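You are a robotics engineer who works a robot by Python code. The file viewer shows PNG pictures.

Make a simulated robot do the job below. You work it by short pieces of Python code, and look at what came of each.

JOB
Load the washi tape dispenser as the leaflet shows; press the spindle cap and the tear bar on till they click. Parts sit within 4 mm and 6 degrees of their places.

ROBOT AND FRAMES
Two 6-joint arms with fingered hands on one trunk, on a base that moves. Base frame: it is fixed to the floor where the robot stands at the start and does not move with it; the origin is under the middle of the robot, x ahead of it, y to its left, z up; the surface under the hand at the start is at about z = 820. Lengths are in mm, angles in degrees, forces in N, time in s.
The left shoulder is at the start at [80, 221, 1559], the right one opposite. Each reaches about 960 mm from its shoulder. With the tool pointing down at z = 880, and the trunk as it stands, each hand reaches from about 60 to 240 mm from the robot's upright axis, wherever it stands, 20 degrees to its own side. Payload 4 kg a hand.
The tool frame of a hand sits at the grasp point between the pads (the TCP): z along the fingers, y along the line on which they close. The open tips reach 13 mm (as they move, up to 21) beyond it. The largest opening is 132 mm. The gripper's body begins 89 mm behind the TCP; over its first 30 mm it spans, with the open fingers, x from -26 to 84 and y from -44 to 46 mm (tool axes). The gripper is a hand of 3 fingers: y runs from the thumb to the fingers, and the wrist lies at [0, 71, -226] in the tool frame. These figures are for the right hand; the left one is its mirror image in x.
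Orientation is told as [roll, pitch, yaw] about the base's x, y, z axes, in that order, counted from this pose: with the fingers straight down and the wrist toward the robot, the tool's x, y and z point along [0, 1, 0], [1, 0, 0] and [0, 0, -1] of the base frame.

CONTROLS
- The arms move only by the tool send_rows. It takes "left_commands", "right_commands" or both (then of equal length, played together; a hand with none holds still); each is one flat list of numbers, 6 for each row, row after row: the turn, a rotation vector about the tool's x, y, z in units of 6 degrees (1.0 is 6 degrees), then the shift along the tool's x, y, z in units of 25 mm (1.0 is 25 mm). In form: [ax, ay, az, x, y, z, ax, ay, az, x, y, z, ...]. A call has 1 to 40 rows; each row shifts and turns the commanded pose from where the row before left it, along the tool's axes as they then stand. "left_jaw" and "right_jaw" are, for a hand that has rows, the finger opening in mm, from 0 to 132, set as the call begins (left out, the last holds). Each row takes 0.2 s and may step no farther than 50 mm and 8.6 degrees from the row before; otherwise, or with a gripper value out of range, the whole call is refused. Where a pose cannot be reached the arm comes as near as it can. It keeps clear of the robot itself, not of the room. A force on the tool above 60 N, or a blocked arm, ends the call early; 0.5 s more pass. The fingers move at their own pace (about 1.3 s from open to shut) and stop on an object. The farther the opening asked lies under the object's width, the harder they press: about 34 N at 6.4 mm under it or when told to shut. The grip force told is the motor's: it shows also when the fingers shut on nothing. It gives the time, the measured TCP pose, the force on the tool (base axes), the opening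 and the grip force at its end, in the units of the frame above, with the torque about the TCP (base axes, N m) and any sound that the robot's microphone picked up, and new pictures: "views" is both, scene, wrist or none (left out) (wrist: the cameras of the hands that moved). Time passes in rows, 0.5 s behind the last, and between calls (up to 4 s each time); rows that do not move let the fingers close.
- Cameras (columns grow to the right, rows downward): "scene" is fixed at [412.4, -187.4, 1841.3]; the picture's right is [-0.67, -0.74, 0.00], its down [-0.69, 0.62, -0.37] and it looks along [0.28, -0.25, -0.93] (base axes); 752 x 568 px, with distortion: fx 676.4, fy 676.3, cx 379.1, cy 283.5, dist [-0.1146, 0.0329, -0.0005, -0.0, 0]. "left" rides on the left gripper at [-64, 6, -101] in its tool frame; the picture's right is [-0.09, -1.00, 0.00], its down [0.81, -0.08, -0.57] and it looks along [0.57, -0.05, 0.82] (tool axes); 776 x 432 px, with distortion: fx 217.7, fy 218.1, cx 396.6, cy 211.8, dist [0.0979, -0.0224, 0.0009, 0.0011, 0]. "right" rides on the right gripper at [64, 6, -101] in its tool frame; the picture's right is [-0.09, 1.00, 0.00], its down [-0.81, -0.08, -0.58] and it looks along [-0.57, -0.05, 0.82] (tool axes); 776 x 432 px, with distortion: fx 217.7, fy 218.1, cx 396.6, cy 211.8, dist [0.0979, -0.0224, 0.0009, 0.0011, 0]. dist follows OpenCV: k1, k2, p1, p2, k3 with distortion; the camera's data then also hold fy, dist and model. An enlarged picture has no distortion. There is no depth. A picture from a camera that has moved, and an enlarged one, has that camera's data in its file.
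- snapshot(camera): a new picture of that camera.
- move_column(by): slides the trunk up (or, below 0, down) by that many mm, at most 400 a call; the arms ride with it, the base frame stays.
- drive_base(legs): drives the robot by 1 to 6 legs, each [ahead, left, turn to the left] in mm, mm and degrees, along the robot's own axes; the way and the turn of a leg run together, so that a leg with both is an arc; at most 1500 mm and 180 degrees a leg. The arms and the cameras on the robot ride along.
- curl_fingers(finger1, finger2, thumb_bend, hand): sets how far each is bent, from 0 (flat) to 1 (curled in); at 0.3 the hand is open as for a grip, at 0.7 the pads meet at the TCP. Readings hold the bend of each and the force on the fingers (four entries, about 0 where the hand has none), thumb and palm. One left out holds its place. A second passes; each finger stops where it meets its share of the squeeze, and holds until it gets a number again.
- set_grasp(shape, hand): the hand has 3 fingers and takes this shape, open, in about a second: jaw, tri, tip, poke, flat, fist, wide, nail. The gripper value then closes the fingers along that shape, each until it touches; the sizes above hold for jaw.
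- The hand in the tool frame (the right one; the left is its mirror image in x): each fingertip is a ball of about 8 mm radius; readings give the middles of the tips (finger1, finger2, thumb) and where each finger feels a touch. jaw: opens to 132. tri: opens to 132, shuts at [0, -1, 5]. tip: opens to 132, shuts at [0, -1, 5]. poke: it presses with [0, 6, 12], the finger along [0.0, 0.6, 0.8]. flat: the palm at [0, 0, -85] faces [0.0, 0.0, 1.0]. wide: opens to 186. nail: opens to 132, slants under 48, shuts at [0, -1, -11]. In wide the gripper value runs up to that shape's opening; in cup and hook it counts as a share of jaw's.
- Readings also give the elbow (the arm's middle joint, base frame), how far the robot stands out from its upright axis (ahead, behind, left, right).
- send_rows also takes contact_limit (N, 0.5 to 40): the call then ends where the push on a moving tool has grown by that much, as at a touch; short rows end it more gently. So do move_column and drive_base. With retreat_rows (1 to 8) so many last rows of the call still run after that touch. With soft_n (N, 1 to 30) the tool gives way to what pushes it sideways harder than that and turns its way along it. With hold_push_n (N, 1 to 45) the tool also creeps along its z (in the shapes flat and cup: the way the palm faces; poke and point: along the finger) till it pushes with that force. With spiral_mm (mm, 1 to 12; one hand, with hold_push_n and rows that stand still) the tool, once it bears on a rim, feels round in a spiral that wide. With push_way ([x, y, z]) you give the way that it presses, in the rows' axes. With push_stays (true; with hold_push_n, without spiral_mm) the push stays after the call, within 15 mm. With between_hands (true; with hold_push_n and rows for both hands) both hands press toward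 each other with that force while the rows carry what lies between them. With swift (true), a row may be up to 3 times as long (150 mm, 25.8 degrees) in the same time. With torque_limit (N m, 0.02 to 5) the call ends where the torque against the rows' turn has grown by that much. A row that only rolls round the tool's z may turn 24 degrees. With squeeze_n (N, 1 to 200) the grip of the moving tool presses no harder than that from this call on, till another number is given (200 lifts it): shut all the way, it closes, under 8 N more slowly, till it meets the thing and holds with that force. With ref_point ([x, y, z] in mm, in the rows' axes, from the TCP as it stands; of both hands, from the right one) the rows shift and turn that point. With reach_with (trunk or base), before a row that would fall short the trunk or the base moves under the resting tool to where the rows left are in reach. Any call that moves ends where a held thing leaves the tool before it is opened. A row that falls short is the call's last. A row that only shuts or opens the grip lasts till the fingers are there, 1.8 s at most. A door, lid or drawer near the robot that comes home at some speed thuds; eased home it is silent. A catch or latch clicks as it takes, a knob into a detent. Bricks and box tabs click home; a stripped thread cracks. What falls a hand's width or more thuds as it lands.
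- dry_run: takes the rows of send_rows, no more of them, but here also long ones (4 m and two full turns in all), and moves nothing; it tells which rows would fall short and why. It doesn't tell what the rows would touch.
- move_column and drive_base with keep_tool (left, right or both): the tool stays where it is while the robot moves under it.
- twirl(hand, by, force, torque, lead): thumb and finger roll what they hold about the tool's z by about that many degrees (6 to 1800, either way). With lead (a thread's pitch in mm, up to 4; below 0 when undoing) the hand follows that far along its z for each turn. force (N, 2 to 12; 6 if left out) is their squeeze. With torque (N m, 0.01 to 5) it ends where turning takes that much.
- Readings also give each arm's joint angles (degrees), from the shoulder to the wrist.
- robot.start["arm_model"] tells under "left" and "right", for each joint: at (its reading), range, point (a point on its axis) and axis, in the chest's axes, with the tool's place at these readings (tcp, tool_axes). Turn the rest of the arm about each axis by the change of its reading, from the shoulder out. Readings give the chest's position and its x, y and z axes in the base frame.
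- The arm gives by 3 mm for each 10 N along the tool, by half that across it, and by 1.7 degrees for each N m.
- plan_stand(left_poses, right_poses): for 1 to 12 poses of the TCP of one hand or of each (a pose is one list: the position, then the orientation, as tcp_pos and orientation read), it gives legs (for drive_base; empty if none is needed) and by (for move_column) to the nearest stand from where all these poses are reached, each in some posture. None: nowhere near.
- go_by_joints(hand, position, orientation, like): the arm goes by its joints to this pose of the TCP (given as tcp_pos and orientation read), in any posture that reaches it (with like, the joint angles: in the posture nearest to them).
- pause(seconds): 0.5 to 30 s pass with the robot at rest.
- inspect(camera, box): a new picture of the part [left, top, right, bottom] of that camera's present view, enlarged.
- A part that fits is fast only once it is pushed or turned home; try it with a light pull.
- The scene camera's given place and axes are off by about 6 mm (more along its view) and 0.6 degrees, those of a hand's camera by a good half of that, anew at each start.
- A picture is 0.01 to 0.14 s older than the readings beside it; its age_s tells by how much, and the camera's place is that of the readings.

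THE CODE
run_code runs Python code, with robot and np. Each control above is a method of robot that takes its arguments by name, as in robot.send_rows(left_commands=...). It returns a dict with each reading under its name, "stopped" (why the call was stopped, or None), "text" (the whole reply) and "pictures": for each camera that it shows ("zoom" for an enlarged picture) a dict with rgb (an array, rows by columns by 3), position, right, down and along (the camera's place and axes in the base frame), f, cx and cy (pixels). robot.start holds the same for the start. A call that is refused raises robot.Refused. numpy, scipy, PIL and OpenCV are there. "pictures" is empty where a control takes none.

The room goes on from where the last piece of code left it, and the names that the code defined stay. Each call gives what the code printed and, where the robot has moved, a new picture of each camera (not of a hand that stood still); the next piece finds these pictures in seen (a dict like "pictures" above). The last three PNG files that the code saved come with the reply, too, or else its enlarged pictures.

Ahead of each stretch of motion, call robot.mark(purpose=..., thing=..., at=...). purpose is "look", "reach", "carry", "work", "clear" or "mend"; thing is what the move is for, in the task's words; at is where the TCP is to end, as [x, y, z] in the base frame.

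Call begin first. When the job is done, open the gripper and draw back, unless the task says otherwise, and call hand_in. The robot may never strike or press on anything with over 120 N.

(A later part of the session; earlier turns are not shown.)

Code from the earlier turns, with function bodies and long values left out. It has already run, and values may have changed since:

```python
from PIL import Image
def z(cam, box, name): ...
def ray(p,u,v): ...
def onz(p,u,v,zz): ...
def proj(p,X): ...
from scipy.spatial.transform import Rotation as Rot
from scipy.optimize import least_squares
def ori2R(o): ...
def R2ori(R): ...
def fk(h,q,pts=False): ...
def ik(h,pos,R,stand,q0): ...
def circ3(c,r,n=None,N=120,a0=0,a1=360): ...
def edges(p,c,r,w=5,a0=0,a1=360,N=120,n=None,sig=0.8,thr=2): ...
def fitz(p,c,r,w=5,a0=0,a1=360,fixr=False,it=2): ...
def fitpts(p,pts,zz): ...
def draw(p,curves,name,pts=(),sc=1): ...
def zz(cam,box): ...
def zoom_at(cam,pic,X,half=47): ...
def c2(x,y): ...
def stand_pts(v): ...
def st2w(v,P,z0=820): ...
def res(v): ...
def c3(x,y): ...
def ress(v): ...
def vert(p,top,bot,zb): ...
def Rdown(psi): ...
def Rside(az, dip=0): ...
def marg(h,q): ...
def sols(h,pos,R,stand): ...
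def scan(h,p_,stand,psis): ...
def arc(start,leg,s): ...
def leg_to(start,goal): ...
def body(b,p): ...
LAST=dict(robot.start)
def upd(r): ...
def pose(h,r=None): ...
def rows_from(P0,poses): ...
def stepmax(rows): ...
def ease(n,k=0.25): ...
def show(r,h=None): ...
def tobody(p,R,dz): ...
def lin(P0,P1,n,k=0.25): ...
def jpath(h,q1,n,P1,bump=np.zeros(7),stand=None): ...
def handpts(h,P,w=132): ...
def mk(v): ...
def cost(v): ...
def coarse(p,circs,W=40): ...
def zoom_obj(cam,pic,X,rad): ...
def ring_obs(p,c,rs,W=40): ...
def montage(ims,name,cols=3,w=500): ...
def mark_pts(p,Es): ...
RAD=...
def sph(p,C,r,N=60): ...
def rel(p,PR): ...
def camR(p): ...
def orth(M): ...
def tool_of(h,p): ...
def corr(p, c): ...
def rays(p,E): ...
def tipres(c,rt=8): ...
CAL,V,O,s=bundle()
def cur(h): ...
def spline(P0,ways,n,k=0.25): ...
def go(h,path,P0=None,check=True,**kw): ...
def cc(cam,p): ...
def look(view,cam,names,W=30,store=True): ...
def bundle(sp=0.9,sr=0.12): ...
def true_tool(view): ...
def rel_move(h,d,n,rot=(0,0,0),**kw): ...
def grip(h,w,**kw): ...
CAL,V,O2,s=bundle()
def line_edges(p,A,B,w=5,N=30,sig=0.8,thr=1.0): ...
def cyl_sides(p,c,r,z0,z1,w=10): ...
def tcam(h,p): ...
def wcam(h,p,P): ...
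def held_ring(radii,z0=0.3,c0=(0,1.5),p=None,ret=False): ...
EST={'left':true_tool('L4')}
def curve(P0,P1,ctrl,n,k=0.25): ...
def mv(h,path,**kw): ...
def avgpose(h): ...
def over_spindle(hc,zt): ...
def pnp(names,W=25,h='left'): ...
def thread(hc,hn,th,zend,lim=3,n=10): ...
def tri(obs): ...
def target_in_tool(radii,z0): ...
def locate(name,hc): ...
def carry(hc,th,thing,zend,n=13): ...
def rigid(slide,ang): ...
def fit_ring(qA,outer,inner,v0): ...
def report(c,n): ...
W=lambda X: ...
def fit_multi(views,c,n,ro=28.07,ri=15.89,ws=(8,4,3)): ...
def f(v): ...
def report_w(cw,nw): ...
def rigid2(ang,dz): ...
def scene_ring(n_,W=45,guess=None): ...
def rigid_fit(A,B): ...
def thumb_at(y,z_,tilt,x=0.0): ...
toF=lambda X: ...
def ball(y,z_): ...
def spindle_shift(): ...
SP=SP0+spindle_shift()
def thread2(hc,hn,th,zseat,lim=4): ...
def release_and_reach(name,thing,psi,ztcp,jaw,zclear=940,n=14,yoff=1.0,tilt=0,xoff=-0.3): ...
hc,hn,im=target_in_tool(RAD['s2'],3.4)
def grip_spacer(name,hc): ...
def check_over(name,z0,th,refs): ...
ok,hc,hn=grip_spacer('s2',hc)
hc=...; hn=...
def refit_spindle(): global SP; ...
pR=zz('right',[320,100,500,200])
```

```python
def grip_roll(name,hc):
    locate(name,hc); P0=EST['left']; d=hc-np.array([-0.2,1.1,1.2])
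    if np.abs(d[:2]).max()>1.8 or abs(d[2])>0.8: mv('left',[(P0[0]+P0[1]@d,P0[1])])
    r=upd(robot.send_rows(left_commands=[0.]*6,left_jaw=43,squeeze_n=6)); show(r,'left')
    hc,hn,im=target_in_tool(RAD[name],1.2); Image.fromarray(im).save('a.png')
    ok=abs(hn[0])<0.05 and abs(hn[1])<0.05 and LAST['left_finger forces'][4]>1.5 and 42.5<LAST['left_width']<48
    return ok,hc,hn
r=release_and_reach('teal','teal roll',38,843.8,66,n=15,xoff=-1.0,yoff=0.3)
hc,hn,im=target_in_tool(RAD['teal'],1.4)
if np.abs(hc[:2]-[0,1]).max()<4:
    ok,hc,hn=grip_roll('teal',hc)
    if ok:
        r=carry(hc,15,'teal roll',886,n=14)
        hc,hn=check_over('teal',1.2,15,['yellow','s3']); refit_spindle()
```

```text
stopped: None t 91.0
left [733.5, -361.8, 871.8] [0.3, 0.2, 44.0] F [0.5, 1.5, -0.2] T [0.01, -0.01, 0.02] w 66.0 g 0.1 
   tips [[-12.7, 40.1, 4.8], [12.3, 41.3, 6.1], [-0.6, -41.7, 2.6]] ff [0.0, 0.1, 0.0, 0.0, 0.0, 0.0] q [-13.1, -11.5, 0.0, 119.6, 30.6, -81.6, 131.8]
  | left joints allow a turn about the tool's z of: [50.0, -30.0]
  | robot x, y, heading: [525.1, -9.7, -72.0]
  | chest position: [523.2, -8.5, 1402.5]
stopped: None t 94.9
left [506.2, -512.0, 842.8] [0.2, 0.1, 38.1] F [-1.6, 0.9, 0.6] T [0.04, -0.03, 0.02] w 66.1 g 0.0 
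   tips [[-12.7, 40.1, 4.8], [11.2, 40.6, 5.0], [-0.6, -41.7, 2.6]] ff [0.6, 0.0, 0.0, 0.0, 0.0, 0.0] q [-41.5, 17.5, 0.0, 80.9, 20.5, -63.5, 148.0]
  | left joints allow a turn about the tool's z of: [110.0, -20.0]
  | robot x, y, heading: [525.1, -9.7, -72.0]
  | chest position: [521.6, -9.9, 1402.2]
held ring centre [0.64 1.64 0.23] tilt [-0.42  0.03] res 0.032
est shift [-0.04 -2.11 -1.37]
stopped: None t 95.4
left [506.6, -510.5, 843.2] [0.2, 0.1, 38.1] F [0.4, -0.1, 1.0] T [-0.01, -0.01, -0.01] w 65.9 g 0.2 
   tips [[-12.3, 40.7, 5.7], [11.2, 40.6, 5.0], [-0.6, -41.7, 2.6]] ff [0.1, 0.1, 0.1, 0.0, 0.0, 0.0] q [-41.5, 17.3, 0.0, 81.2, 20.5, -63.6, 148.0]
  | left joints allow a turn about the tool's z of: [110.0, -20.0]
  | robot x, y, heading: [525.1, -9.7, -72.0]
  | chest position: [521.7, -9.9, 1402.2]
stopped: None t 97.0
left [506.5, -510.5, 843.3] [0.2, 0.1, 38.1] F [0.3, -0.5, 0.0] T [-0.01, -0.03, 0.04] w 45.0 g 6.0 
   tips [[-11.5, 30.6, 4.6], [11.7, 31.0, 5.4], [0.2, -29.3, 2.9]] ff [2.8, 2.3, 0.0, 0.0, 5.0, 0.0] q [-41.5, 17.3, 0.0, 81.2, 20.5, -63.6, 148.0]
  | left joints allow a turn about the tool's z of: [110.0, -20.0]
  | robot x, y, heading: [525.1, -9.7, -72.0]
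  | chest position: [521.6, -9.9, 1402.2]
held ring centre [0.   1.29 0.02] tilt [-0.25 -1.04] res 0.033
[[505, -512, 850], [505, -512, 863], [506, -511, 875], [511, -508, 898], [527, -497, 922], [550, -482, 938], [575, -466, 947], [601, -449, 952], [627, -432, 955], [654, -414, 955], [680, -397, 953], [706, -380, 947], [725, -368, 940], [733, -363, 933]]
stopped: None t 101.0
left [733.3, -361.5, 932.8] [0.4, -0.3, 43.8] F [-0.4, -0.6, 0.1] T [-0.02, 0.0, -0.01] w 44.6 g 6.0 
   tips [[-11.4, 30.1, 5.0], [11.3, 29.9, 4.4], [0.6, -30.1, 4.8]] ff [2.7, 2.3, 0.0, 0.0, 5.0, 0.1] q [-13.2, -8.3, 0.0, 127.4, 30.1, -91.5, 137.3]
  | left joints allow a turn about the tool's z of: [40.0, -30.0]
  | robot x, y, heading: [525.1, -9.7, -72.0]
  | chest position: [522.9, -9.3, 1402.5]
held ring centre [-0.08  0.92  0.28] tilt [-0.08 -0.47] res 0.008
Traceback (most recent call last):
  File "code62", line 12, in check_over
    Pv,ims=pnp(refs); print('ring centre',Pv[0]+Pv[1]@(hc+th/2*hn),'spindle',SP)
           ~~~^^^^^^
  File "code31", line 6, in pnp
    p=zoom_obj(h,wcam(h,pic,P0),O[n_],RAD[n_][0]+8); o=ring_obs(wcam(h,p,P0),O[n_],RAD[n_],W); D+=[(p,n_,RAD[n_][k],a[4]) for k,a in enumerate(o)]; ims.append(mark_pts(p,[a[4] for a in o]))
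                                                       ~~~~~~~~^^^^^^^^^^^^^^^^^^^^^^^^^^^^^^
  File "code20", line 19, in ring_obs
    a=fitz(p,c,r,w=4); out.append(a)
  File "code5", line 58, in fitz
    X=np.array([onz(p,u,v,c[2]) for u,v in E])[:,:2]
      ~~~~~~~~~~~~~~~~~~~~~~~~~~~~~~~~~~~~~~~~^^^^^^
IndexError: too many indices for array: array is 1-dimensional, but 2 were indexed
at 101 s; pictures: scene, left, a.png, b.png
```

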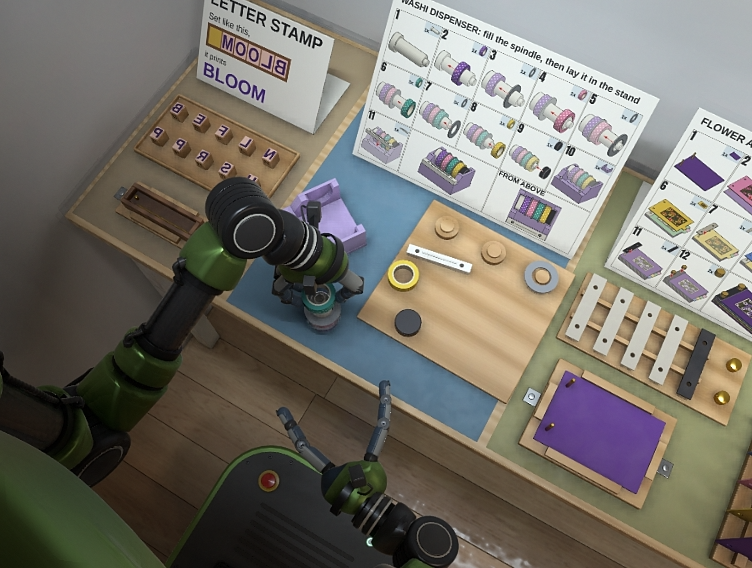

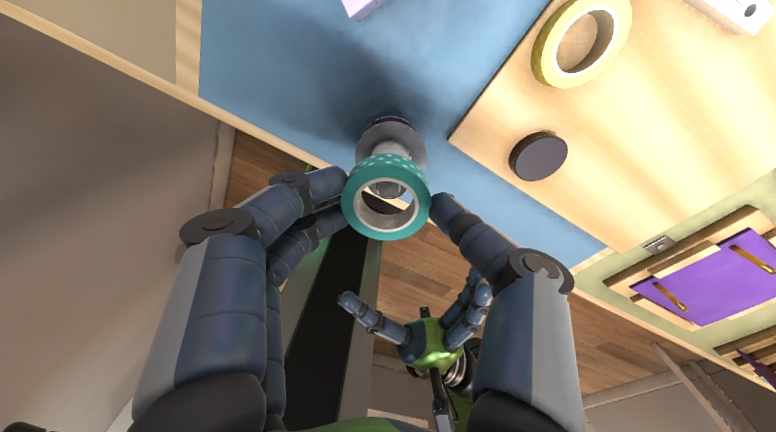

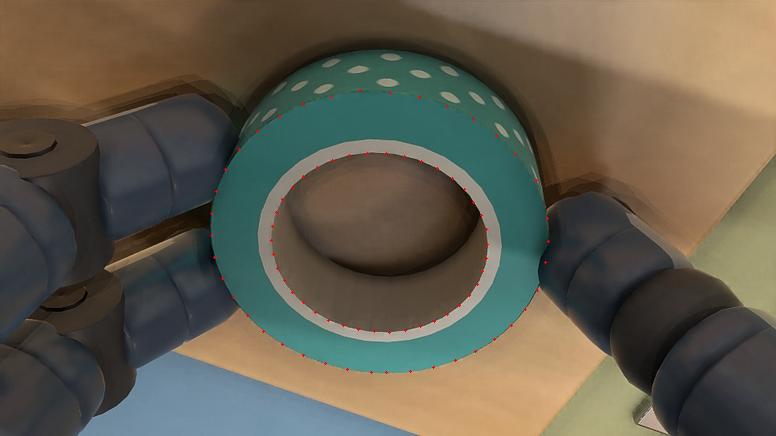

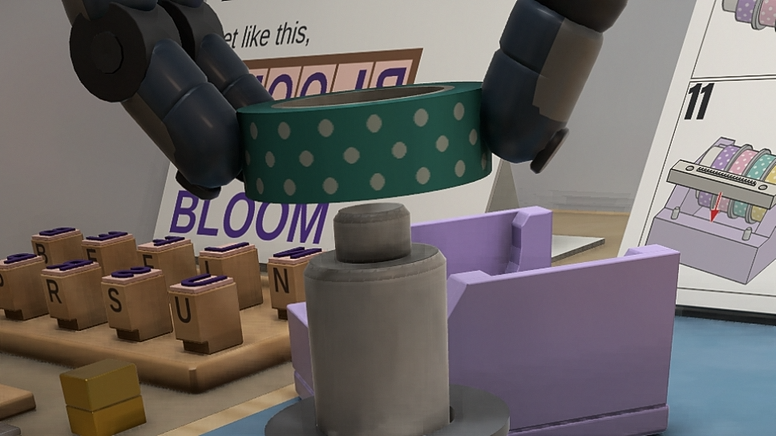

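```python
pS=corr(zoom_at('scene',corr(seen['scene'],CAL['scene']),O['cap']),CAL['scene'])
EST['left']=(EST['left'][0],avgpose('left')[1])
Pv,ims=pnp(['yellow']); pic=robot.snapshot(camera='left')['pictures']['left']; pL=wcam('left',zoom_obj('left',wcam('left',pic,Pv),O['cap'],30),Pv)
for h in (840,842,844):
    a=ring_obs(pS,np.r_[O['cap'][:2],h],(19.7,),30)[0]; b=ring_obs(pL,np.r_[O['cap'][:2],h],(19.7,),30)[0]; print(h,a[0],round(a[1],2),round(a[3],3),b[0],round(b[1],2),round(b[3],3))
Image.fromarray(mark_pts(pS,[a[4]])).save('a.png'); Image.fromarray(mark_pts(pL,[b[4]])).save('b.png')
pRc=zz('right',[490,140,590,196]); Image.fromarray(pRc['rgb']).save('c.png')
```

```text
pnp shift [-0.13  1.31  0.53  0.03 -0.01 -0.01] cost 3.2
840 [ 636.35 -453.23  840.  ] 19.81 0.035 [ 635.06 -453.21  840.  ] 20.15 0.119
842 [ 635.9 -452.7  842. ] 19.77 0.048 [ 636.57 -452.79  842.  ] 19.95 0.121
844 [ 635.46 -452.18  844.  ] 19.73 0.037 [ 638.08 -452.34  844.  ] 19.75 0.13
at 101 s; pictures: a.png, b.png, c.png
```

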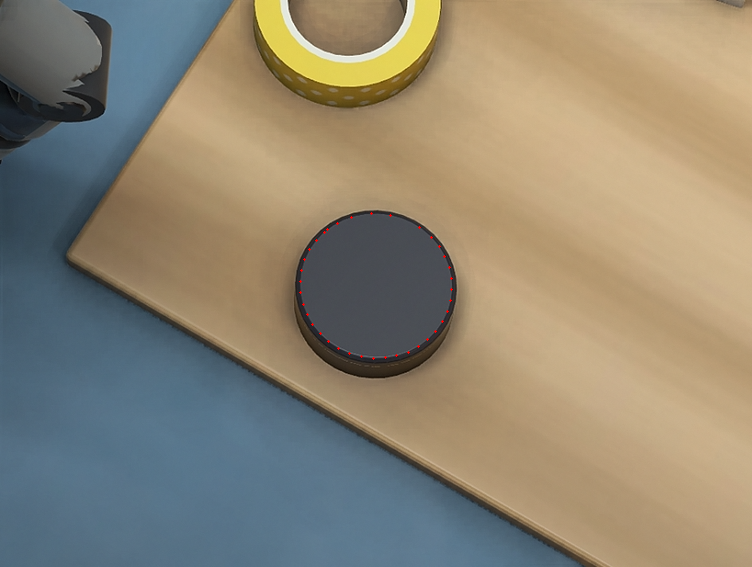

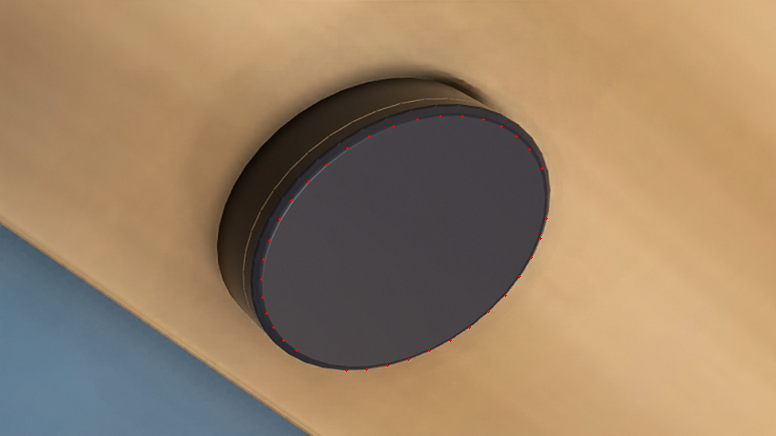

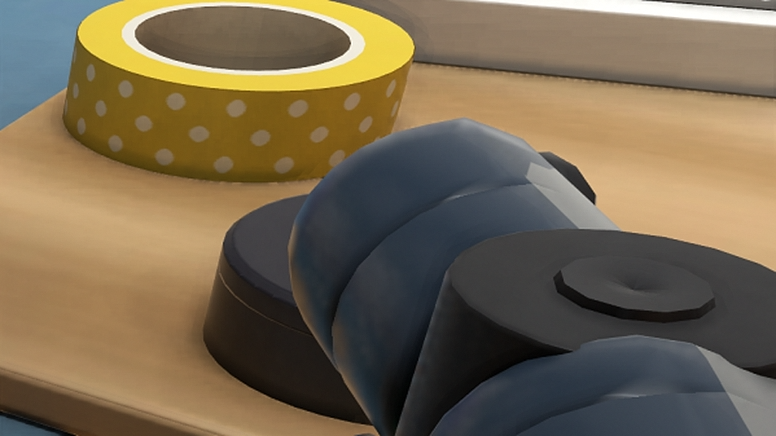

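```python
O['cap']=np.array([636.05,-452.85,841.3]); RAD['cap']=(19.8,)
hc,hn=check_over('teal',0.3,15,['yellow']); refit_spindle()
d=(EST['left'][0]+EST['left'][1]@(hc+7.5*hn))[:2]-SP; print(d)
if np.linalg.norm(d)<3:
    r=thread2(hc,hn,15,869.8,lim=3)
    pR=zz('right',[320,95,500,195]); Image.fromarray(pR['rgb']).save('b.png')
```

```text
held ring centre [-0.08  0.92  0.28] tilt [-0.09 -0.45] res 0.004
pnp shift [-0.12  1.3   0.52  0.04 -0.01 -0.01] cost 3.1
ring centre [ 733.17 -360.69  925.76] spindle [ 733.54 -361.7 ]
spindle refit [ 733.63 -361.48] [0.1  0.22] 0.05138166962389512
[-0.47  0.79]
stopped: None t 103.6
left [733.0, -362.0, 883.9] [-0.2, 0.2, 44.3] F [-0.2, -0.2, 0.0] T [-0.01, 0.0, -0.04] w 43.2 g 4.4 
   tips [[-11.4, 29.0, 6.1], [12.8, 29.3, 4.6], [0.1, -29.0, 3.2]] ff [2.0, 1.6, 0.1, 0.0, 3.7, 0.0] q [-13.0, -11.4, 0.0, 121.6, 30.3, -83.2, 132.7]
  | left joints allow a turn about the tool's z of: [50.0, -30.0]
  | robot x, y, heading: [525.1, -9.7, -72.0]
  | chest position: [522.8, -9.3, 1402.5]
at 104 s; pictures: scene, left, a.png, c.png, b.png
```

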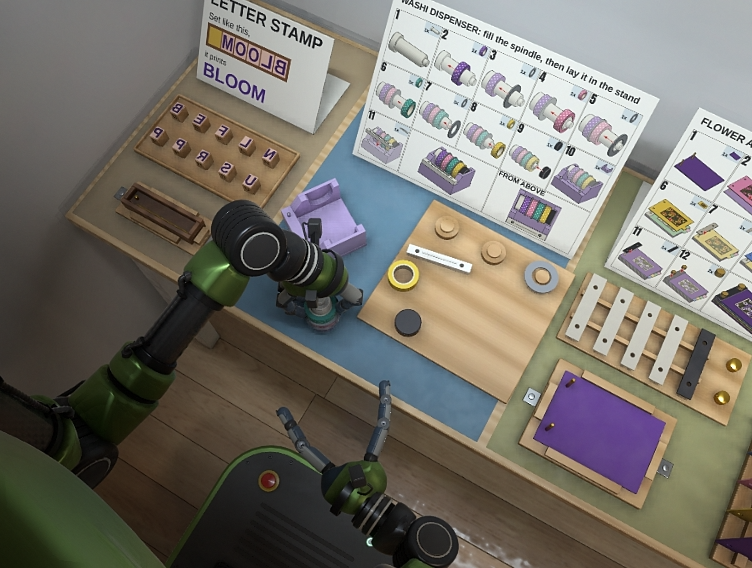

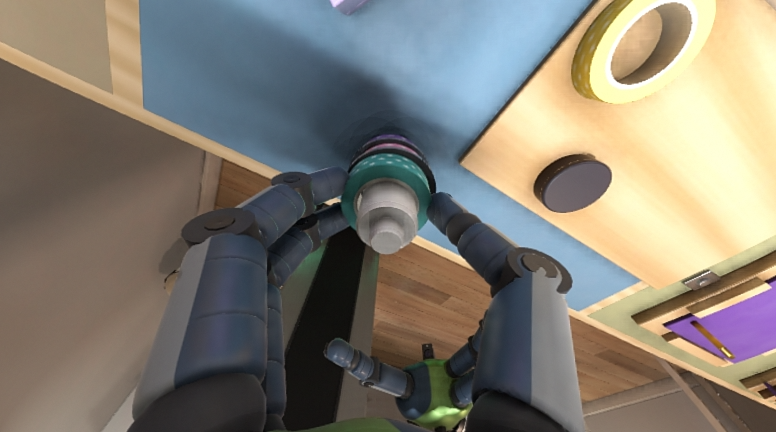

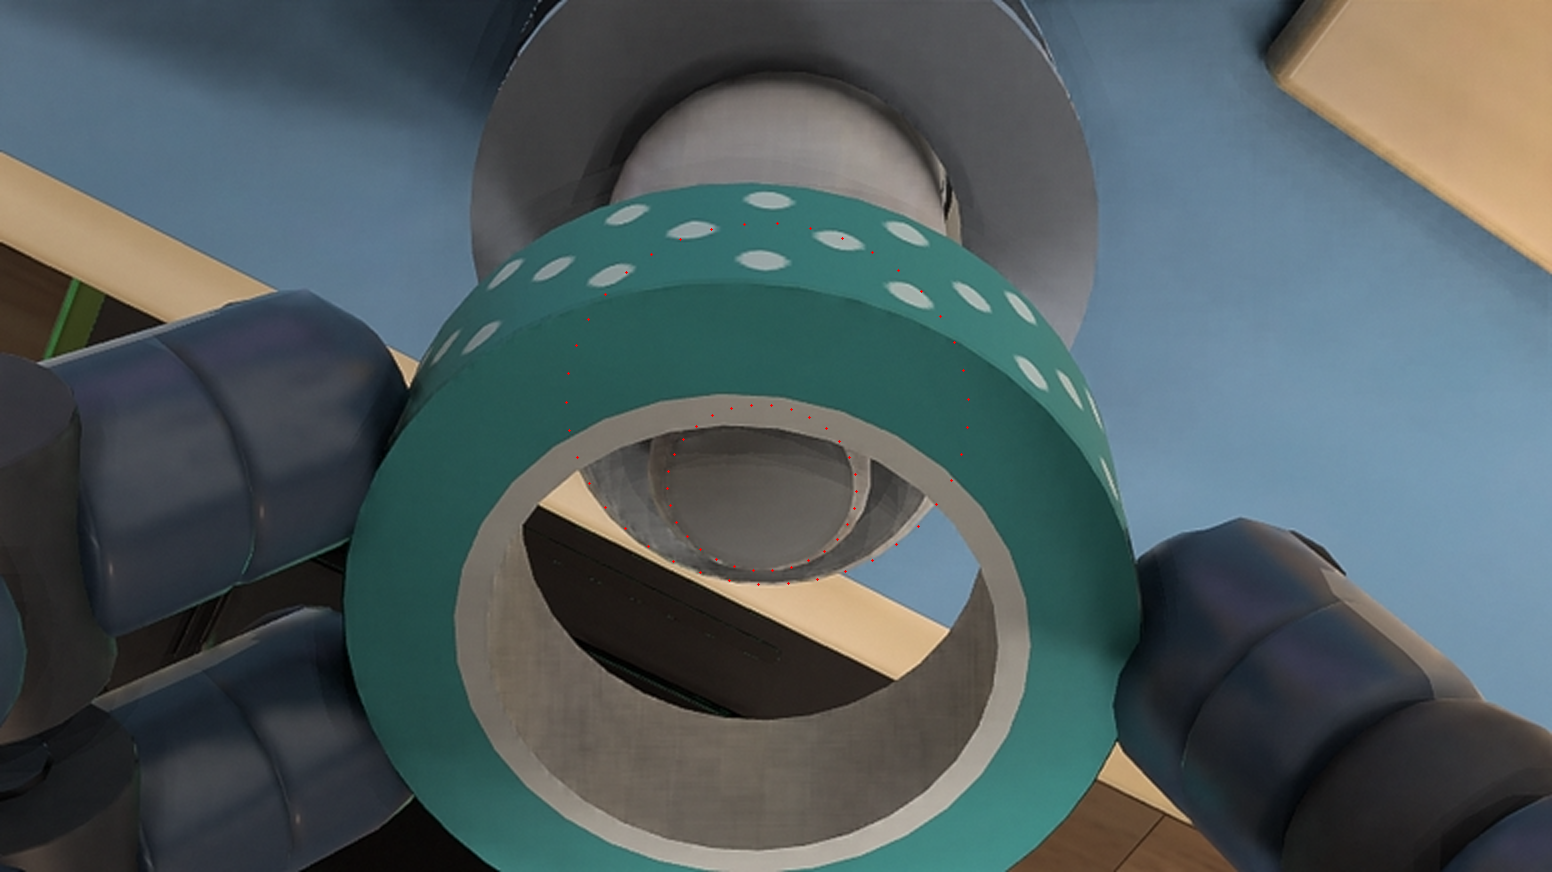

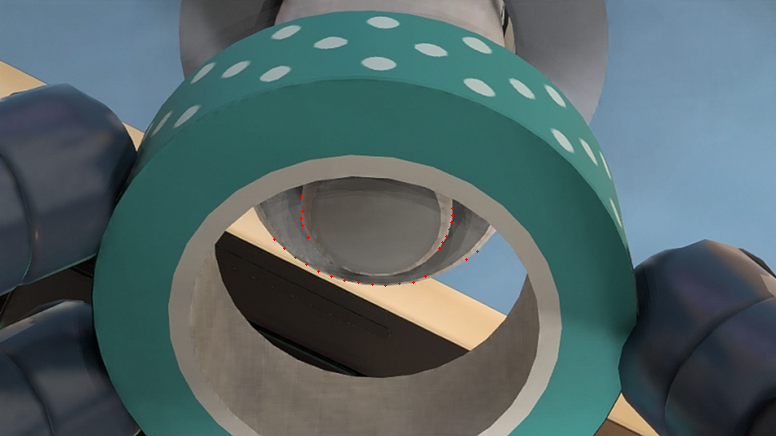

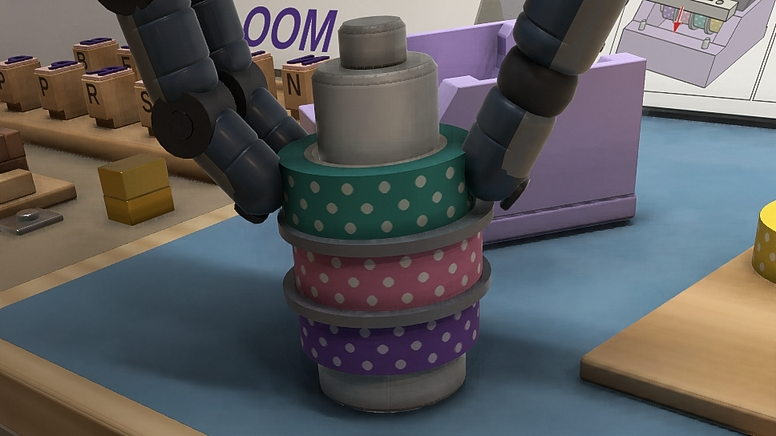

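```python
EST['left']=(EST['left'][0],orth(EST['left'][1]+avgpose('left')[1]))
r=release_and_reach('s3','third spacer',47,844.8,66,n=17,tilt=-0.4,xoff=-1.8,yoff=0.0)
hc,hn,im=target_in_tool(RAD['s3'],3.4); Image.fromarray(im).save('a.png')
if np.abs(hc[:2]-[0,1]).max()<4:
    ok,hc,hn=grip_spacer('s3',hc)
    if ok:
        r=carry(hc,3,'third spacer',891,n=16)
        EST['left']=(EST['left'][0],orth(EST['left'][1]+avgpose('left')[1]))
        hc,hn=check_over('s3',3.3,3,['yellow']); refit_spindle()
```

```text
stopped: None t 104.7
left [733.0, -362.0, 883.9] [-0.2, 0.2, 44.3] F [0.2, 0.5, 0.6] T [0.02, 0.0, 0.0] w 64.1 g 0.0 
   tips [[-12.6, 40.5, 5.1], [11.6, 39.7, 5.3], [0.5, -40.7, 4.5]] ff [0.0, 0.0, 0.1, 0.0, 0.0, 0.0] q [-13.0, -11.4, 0.0, 121.6, 30.3, -83.2, 132.7]
  | left joints allow a turn about the tool's z of: [50.0, -30.0]
  | robot x, y, heading: [525.1, -9.7, -72.0]
  | chest position: [522.9, -9.2, 1402.5]
stopped: None t 108.6
left [547.4, -667.1, 846.8] [0.1, 0.1, 46.9] F [0.1, 0.3, -0.5] T [-0.01, 0.02, 0.05] w 64.5 g 0.0 
   tips [[-12.4, 41.0, 5.0], [11.6, 39.7, 5.3], [-0.3, -41.6, 4.3]] ff [0.1, 0.0, 0.1, 0.0, 0.1, 0.1] q [-33.3, 43.6, 0.0, 38.4, 24.2, -48.0, 141.1]
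  | left joints allow a turn about the tool's z of: [20.0, -20.0]
  | robot x, y, heading: [525.1, -9.7, -72.0]
  | chest position: [522.6, -10.4, 1402.9]
held ring centre [-0.19  1.42  5.47] tilt [ 1.27 -0.1 ] res 0.114
est shift [ 0.18 -2.16  0.89]
stopped: None t 109.9
left [548.2, -664.7, 842.7] [0.1, 0.1, 46.9] F [0.1, -0.3, -1.6] T [0.0, 0.0, -0.02] w 64.5 g 0.0 
   tips [[-12.4, 41.0, 5.0], [11.6, 39.7, 5.3], [-0.3, -41.6, 4.3]] ff [0.1, 0.1, 0.1, 0.0, 0.0, 0.0] q [-33.3, 43.4, 0.0, 38.3, 24.4, -47.7, 140.9]
  | left joints allow a turn about the tool's z of: [20.0, -20.0]
  | robot x, y, heading: [525.1, -9.7, -72.0]
  | chest position: [522.6, -10.4, 1402.9]
stopped: None t 111.5
left [548.4, -664.7, 842.8] [0.1, 0.1, 46.9] F [0.4, -0.1, 0.7] T [-0.03, 0.0, 0.01] w 50.2 g 0.8 
   tips [[-11.6, 34.2, 5.1], [11.9, 33.3, 6.6], [0.3, -34.3, 4.1]] ff [0.9, 1.0, 0.1, 0.0, 1.7, 0.0] q [-33.3, 43.4, 0.0, 38.3, 24.4, -47.7, 140.9]
  | left joints allow a turn about the tool's z of: [20.0, -20.0]
  | robot x, y, heading: [525.1, -9.7, -72.0]
  | chest position: [522.6, -10.3, 1402.9]
held ring centre [0.11 0.75 2.99] tilt [-0.06  0.13] res 0.029
[[547, -667, 850], [547, -667, 863], [548, -667, 874], [551, -661, 896], [564, -641, 918], [580, -614, 931], [597, -587, 939], [614, -558, 943], [631, -530, 946], [648, -502, 947], [666, -473, 947], [683, -445, 945], [700, -416, 942], [717, -388, 937], [728, -370, 930], [733, -362, 924]]
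stopped: None t 116.2
left [733.3, -360.5, 924.1] [0.1, 0.1, 44.2] F [-0.2, 0.0, 0.2] T [0.01, 0.0, -0.01] w 50.6 g 0.3 
   tips [[-11.6, 34.2, 5.1], [12.5, 34.3, 5.6], [0.3, -34.3, 4.1]] ff [0.6, 0.7, 0.0, 0.0, 1.1, 0.0] q [-13.0, -9.7, 0.0, 126.8, 30.0, -89.3, 136.2]
  | left joints allow a turn about the tool's z of: [40.0, -30.0]
  | robot x, y, heading: [525.1, -9.7, -72.0]
  | chest position: [522.5, -8.5, 1403.0]
held ring centre [0.02 0.63 3.42] tilt [-0.11  0.25] res 0.033
pnp shift [ 0.64  3.25 -0.59  0.06 -0.05 -0.  ] cost 5.4
ring centre [ 734.26 -358.38  918.48] spindle [ 733.63 -361.48]
spindle refit [ 734.13 -361.14] [0.5  0.33] 0.03985982218909845
at 116 s; pictures: scene, left, b.png, a.png, c.png
```

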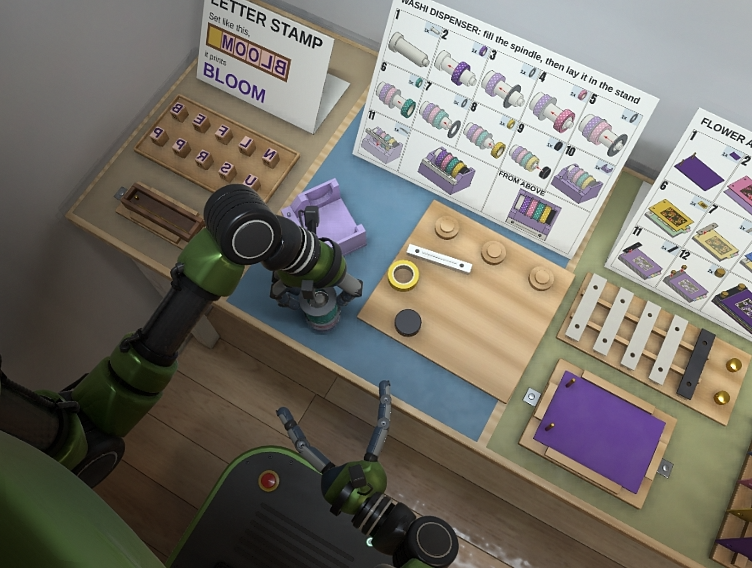

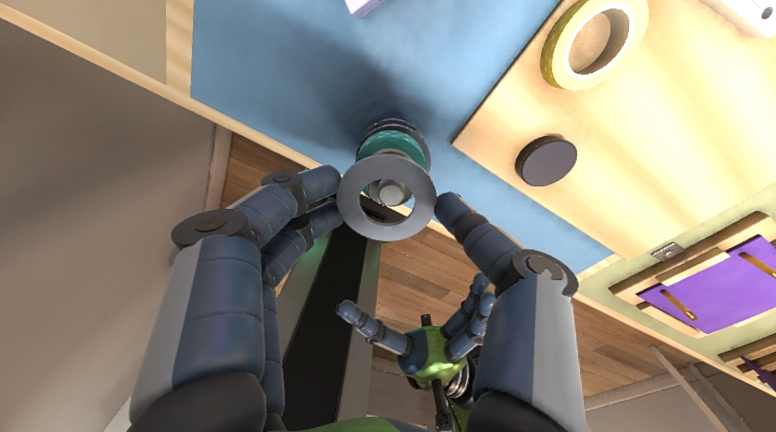

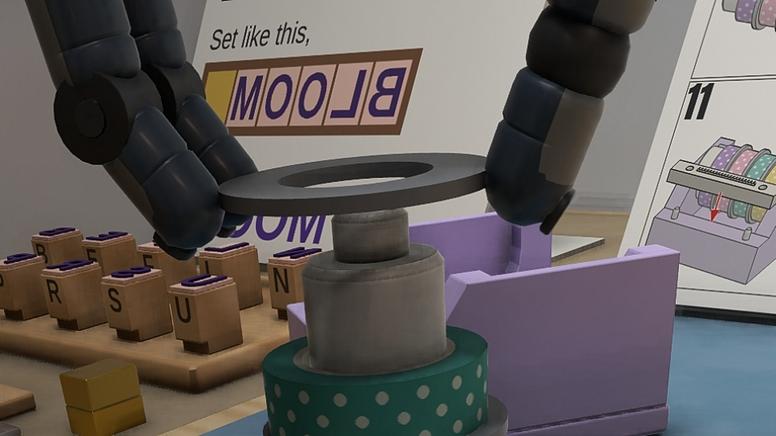

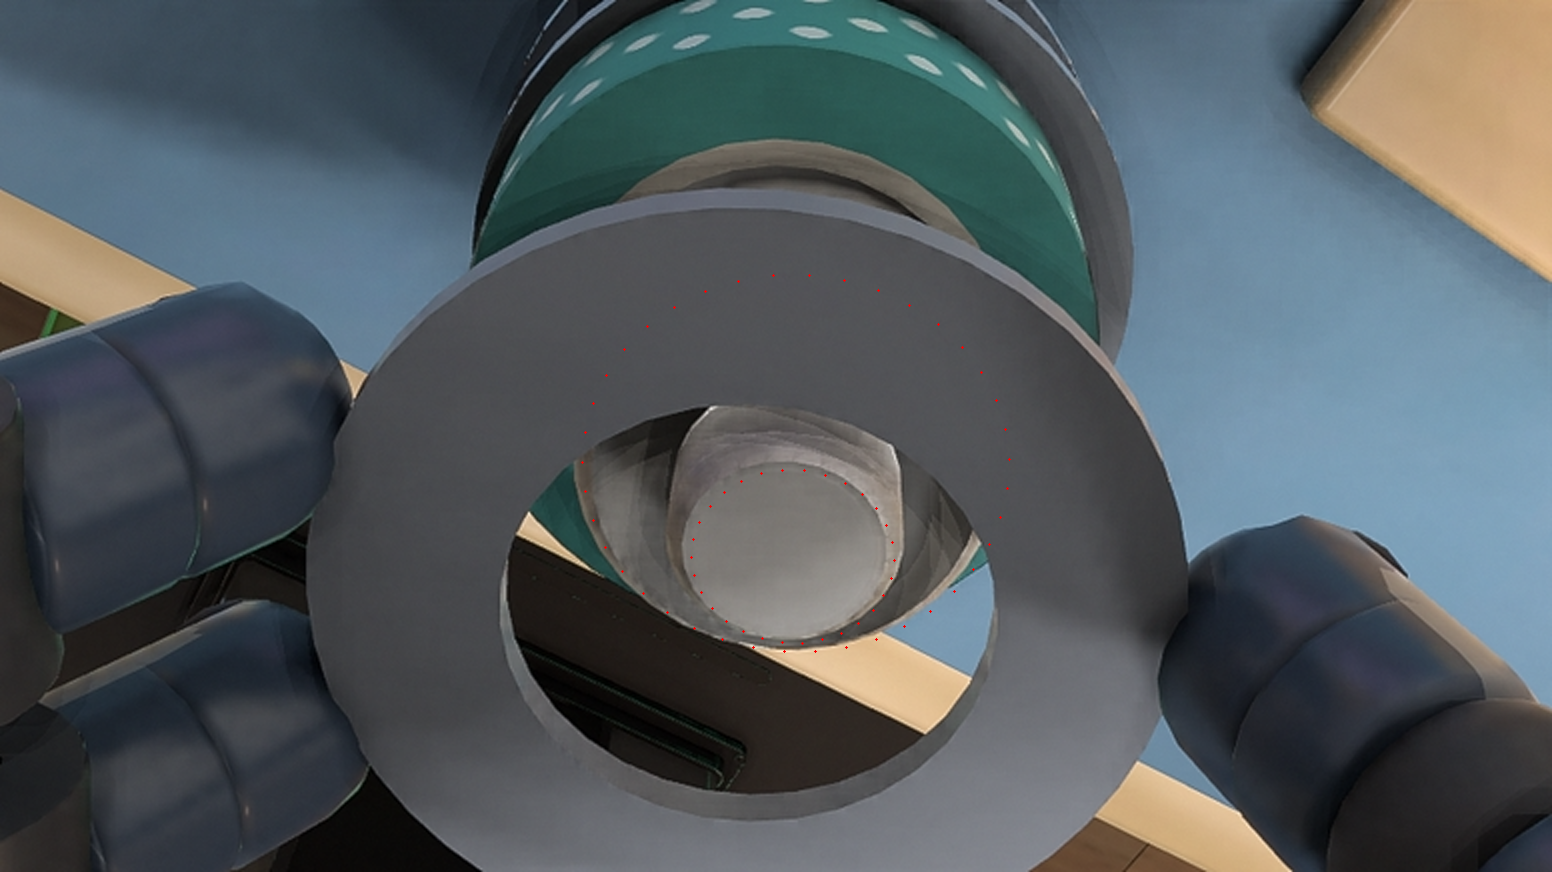

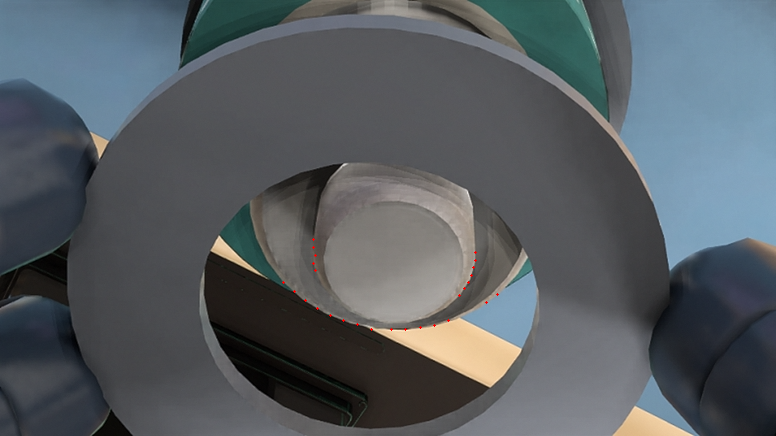

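```python
r=thread2(hc,hn,3,885.0)
pR=zz('right',[320,85,500,185]); Image.fromarray(pR['rgb']).save('b.png')
pB=corr(zz('scene',[380,215,500,305]),CAL['scene']); Image.fromarray(pB['rgb']).save('a.png')
```

```text
stopped: None t 118.1
left [733.2, -363.5, 890.3] [0.1, 0.1, 44.2] F [0.5, 0.5, 0.5] T [-0.01, 0.01, 0.02] w 50.6 g 0.9 
   tips [[-11.6, 34.2, 5.1], [12.5, 34.3, 5.6], [0.3, -34.3, 4.1]] ff [0.5, 0.6, 0.1, 0.1, 1.0, 0.0] q [-13.2, -10.8, 0.0, 122.1, 30.1, -84.2, 133.4]
  | left joints allow a turn about the tool's z of: [50.0, -30.0]
  | robot x, y, heading: [525.1, -9.7, -72.0]
  | chest position: [522.5, -8.4, 1403.0]
at 118 s; pictures: scene, left, b.png, a.png
```

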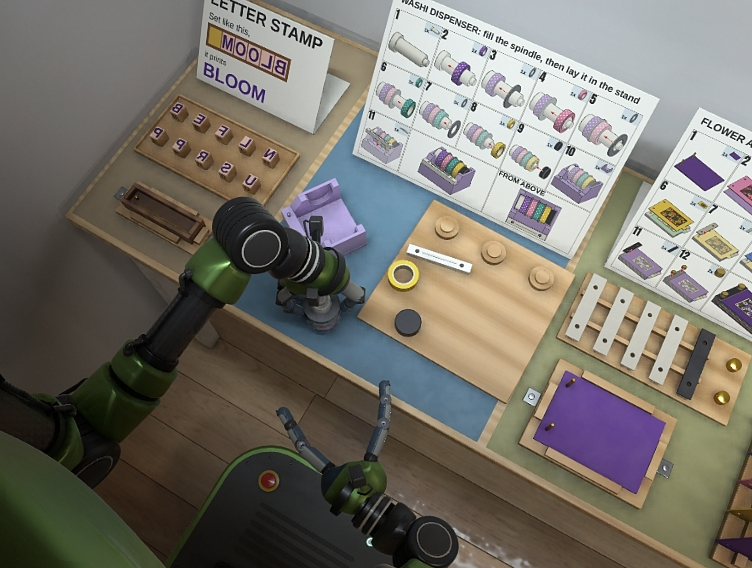

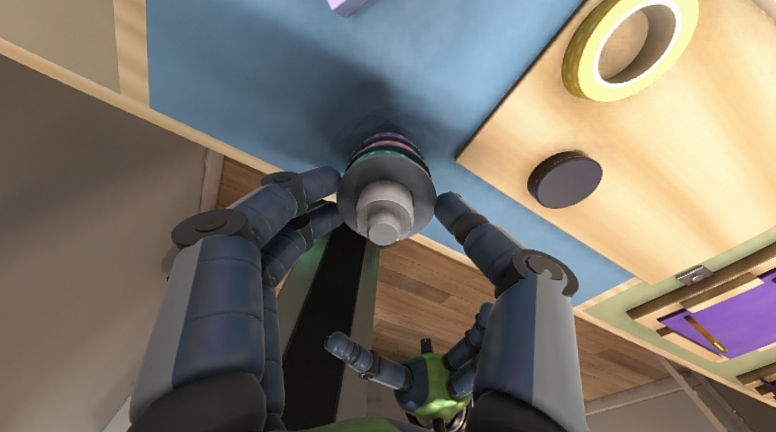

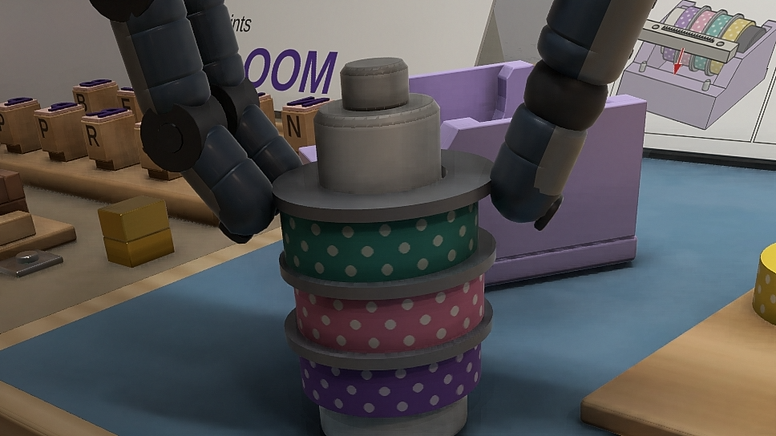

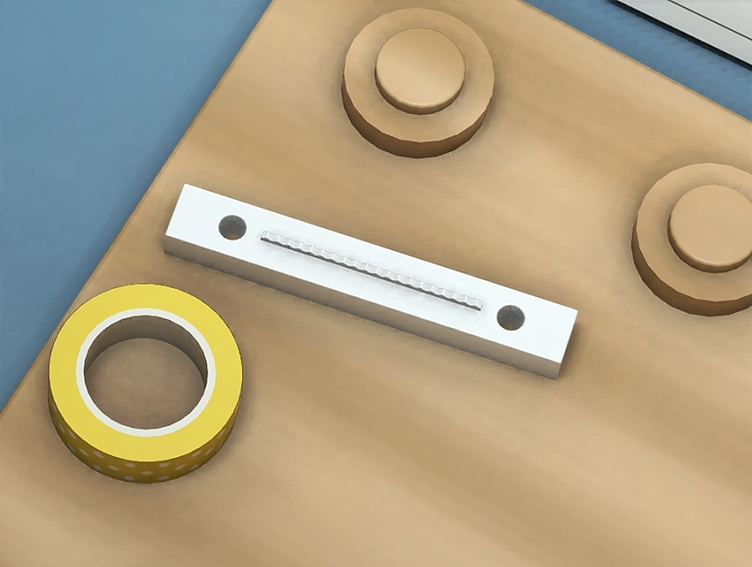

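```python
EST['left']=(EST['left'][0],orth(EST['left'][1]+avgpose('left')[1]))
r=release_and_reach('yellow','yellow roll',44,843.8,66,zclear=940,n=12,xoff=-0.3,yoff=0.6)
hc,hn,im=target_in_tool(RAD['yellow'],1.4)
if np.abs(hc[:2]-[0,1]).max()<4:
    ok,hc,hn=grip_roll('yellow',hc)
    if ok:
        r=carry(hc,15,'yellow roll',904,n=12)
        EST['left']=(EST['left'][0],orth(EST['left'][1]+avgpose('left')[1]))
        hc,hn=check_over('yellow',0.5,15,['cap']); refit_spindle()
```

```text
stopped: None t 119.2
left [733.2, -363.5, 890.0] [0.1, 0.1, 44.2] F [0.2, -0.7, 0.0] T [-0.01, 0.0, 0.0] w 65.8 g 0.1 
   tips [[-12.1, 40.4, 4.8], [12.1, 40.8, 5.8], [0.3, -42.4, 4.1]] ff [0.1, 0.0, 0.1, 0.0, 0.0, 0.0] q [-13.2, -10.8, 0.0, 122.0, 30.1, -84.2, 133.4]
  | left joints allow a turn about the tool's z of: [50.0, -30.0]
  | robot x, y, heading: [525.1, -9.7, -72.0]
  | chest position: [522.4, -8.5, 1403.0]
stopped: None t 122.2
left [698.4, -502.3, 841.9] [-0.1, 0.2, 43.7] F [-0.4, -0.2, 0.7] T [0.01, 0.0, 0.01] w 65.9 g 0.0 
   tips [[-12.1, 40.4, 4.8], [12.1, 40.8, 5.8], [0.3, -42.4, 4.1]] ff [0.0, 0.5, 0.1, 0.0, 0.0, 0.0] q [-19.3, 8.9, 0.0, 92.6, 28.6, -72.9, 133.2]
  | left joints allow a turn about the tool's z of: [70.0, -30.0]
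  | robot x, y, heading: [525.1, -9.7, -72.0]
  | chest position: [522.8, -9.1, 1402.8]
held ring centre [0.16 1.91 0.58] tilt [0.21 0.16] res 0.036
est shift [-0.62 -1.24 -1.02]
stopped: None t 123.7
left [698.6, -502.5, 842.1] [-0.1, 0.2, 43.7] F [0.3, -0.2, 0.0] T [0.03, 0.05, 0.03] w 44.9 g 6.0 
   tips [[-11.8, 29.3, 4.9], [11.5, 30.9, 5.3], [-0.4, -28.8, 2.9]] ff [2.7, 2.7, 0.0, 0.0, 5.3, 0.0] q [-19.2, 8.9, 0.0, 92.6, 28.6, -72.9, 133.2]
  | left joints allow a turn about the tool's z of: [70.0, -30.0]
  | robot x, y, heading: [525.1, -9.7, -72.0]
  | chest position: [522.9, -9.1, 1402.8]
held ring centre [0.79 1.41 0.33] tilt [ 0.07 -0.45] res 0.034
[[699, -503, 850], [699, -503, 863], [699, -503, 872], [700, -500, 894], [702, -491, 916], [705, -476, 935], [710, -457, 948], [716, -434, 954], [722, -411, 955], [727, -388, 950], [732, -369, 940], [734, -363, 933]]
stopped: None t 126.6
left [736.1, -362.1, 933.4] [-0.2, 0.3, 43.7] F [-1.1, 0.2, -0.3] T [-0.04, 0.03, -0.03] w 44.1 g 5.9 
   tips [[-11.8, 29.3, 4.9], [12.3, 30.1, 5.1], [-0.6, -30.0, 3.5]] ff [2.5, 2.5, 0.0, 0.0, 5.1, 0.0] q [-12.8, -8.6, 0.0, 127.8, 30.4, -91.2, 136.6]
  | left joints allow a turn about the tool's z of: [40.0, -30.0]
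  | robot x, y, heading: [525.1, -9.7, -72.0]
  | chest position: [524.0, -8.5, 1403.8]
held ring centre [0.75 1.   0.63] tilt [-0.01 -0.07] res 0.035
pnp shift [-1.23  0.33  0.05  0.03 -0.14 -0.03] cost 14.1
ring centre [ 732.64 -361.15  925.25] spindle [ 734.13 -361.14]
spindle refit [ 733.92 -360.93] [-0.21  0.21] 0.10020001698528347
at 127 s; pictures: scene, left, b.png, a.png, c.png
```

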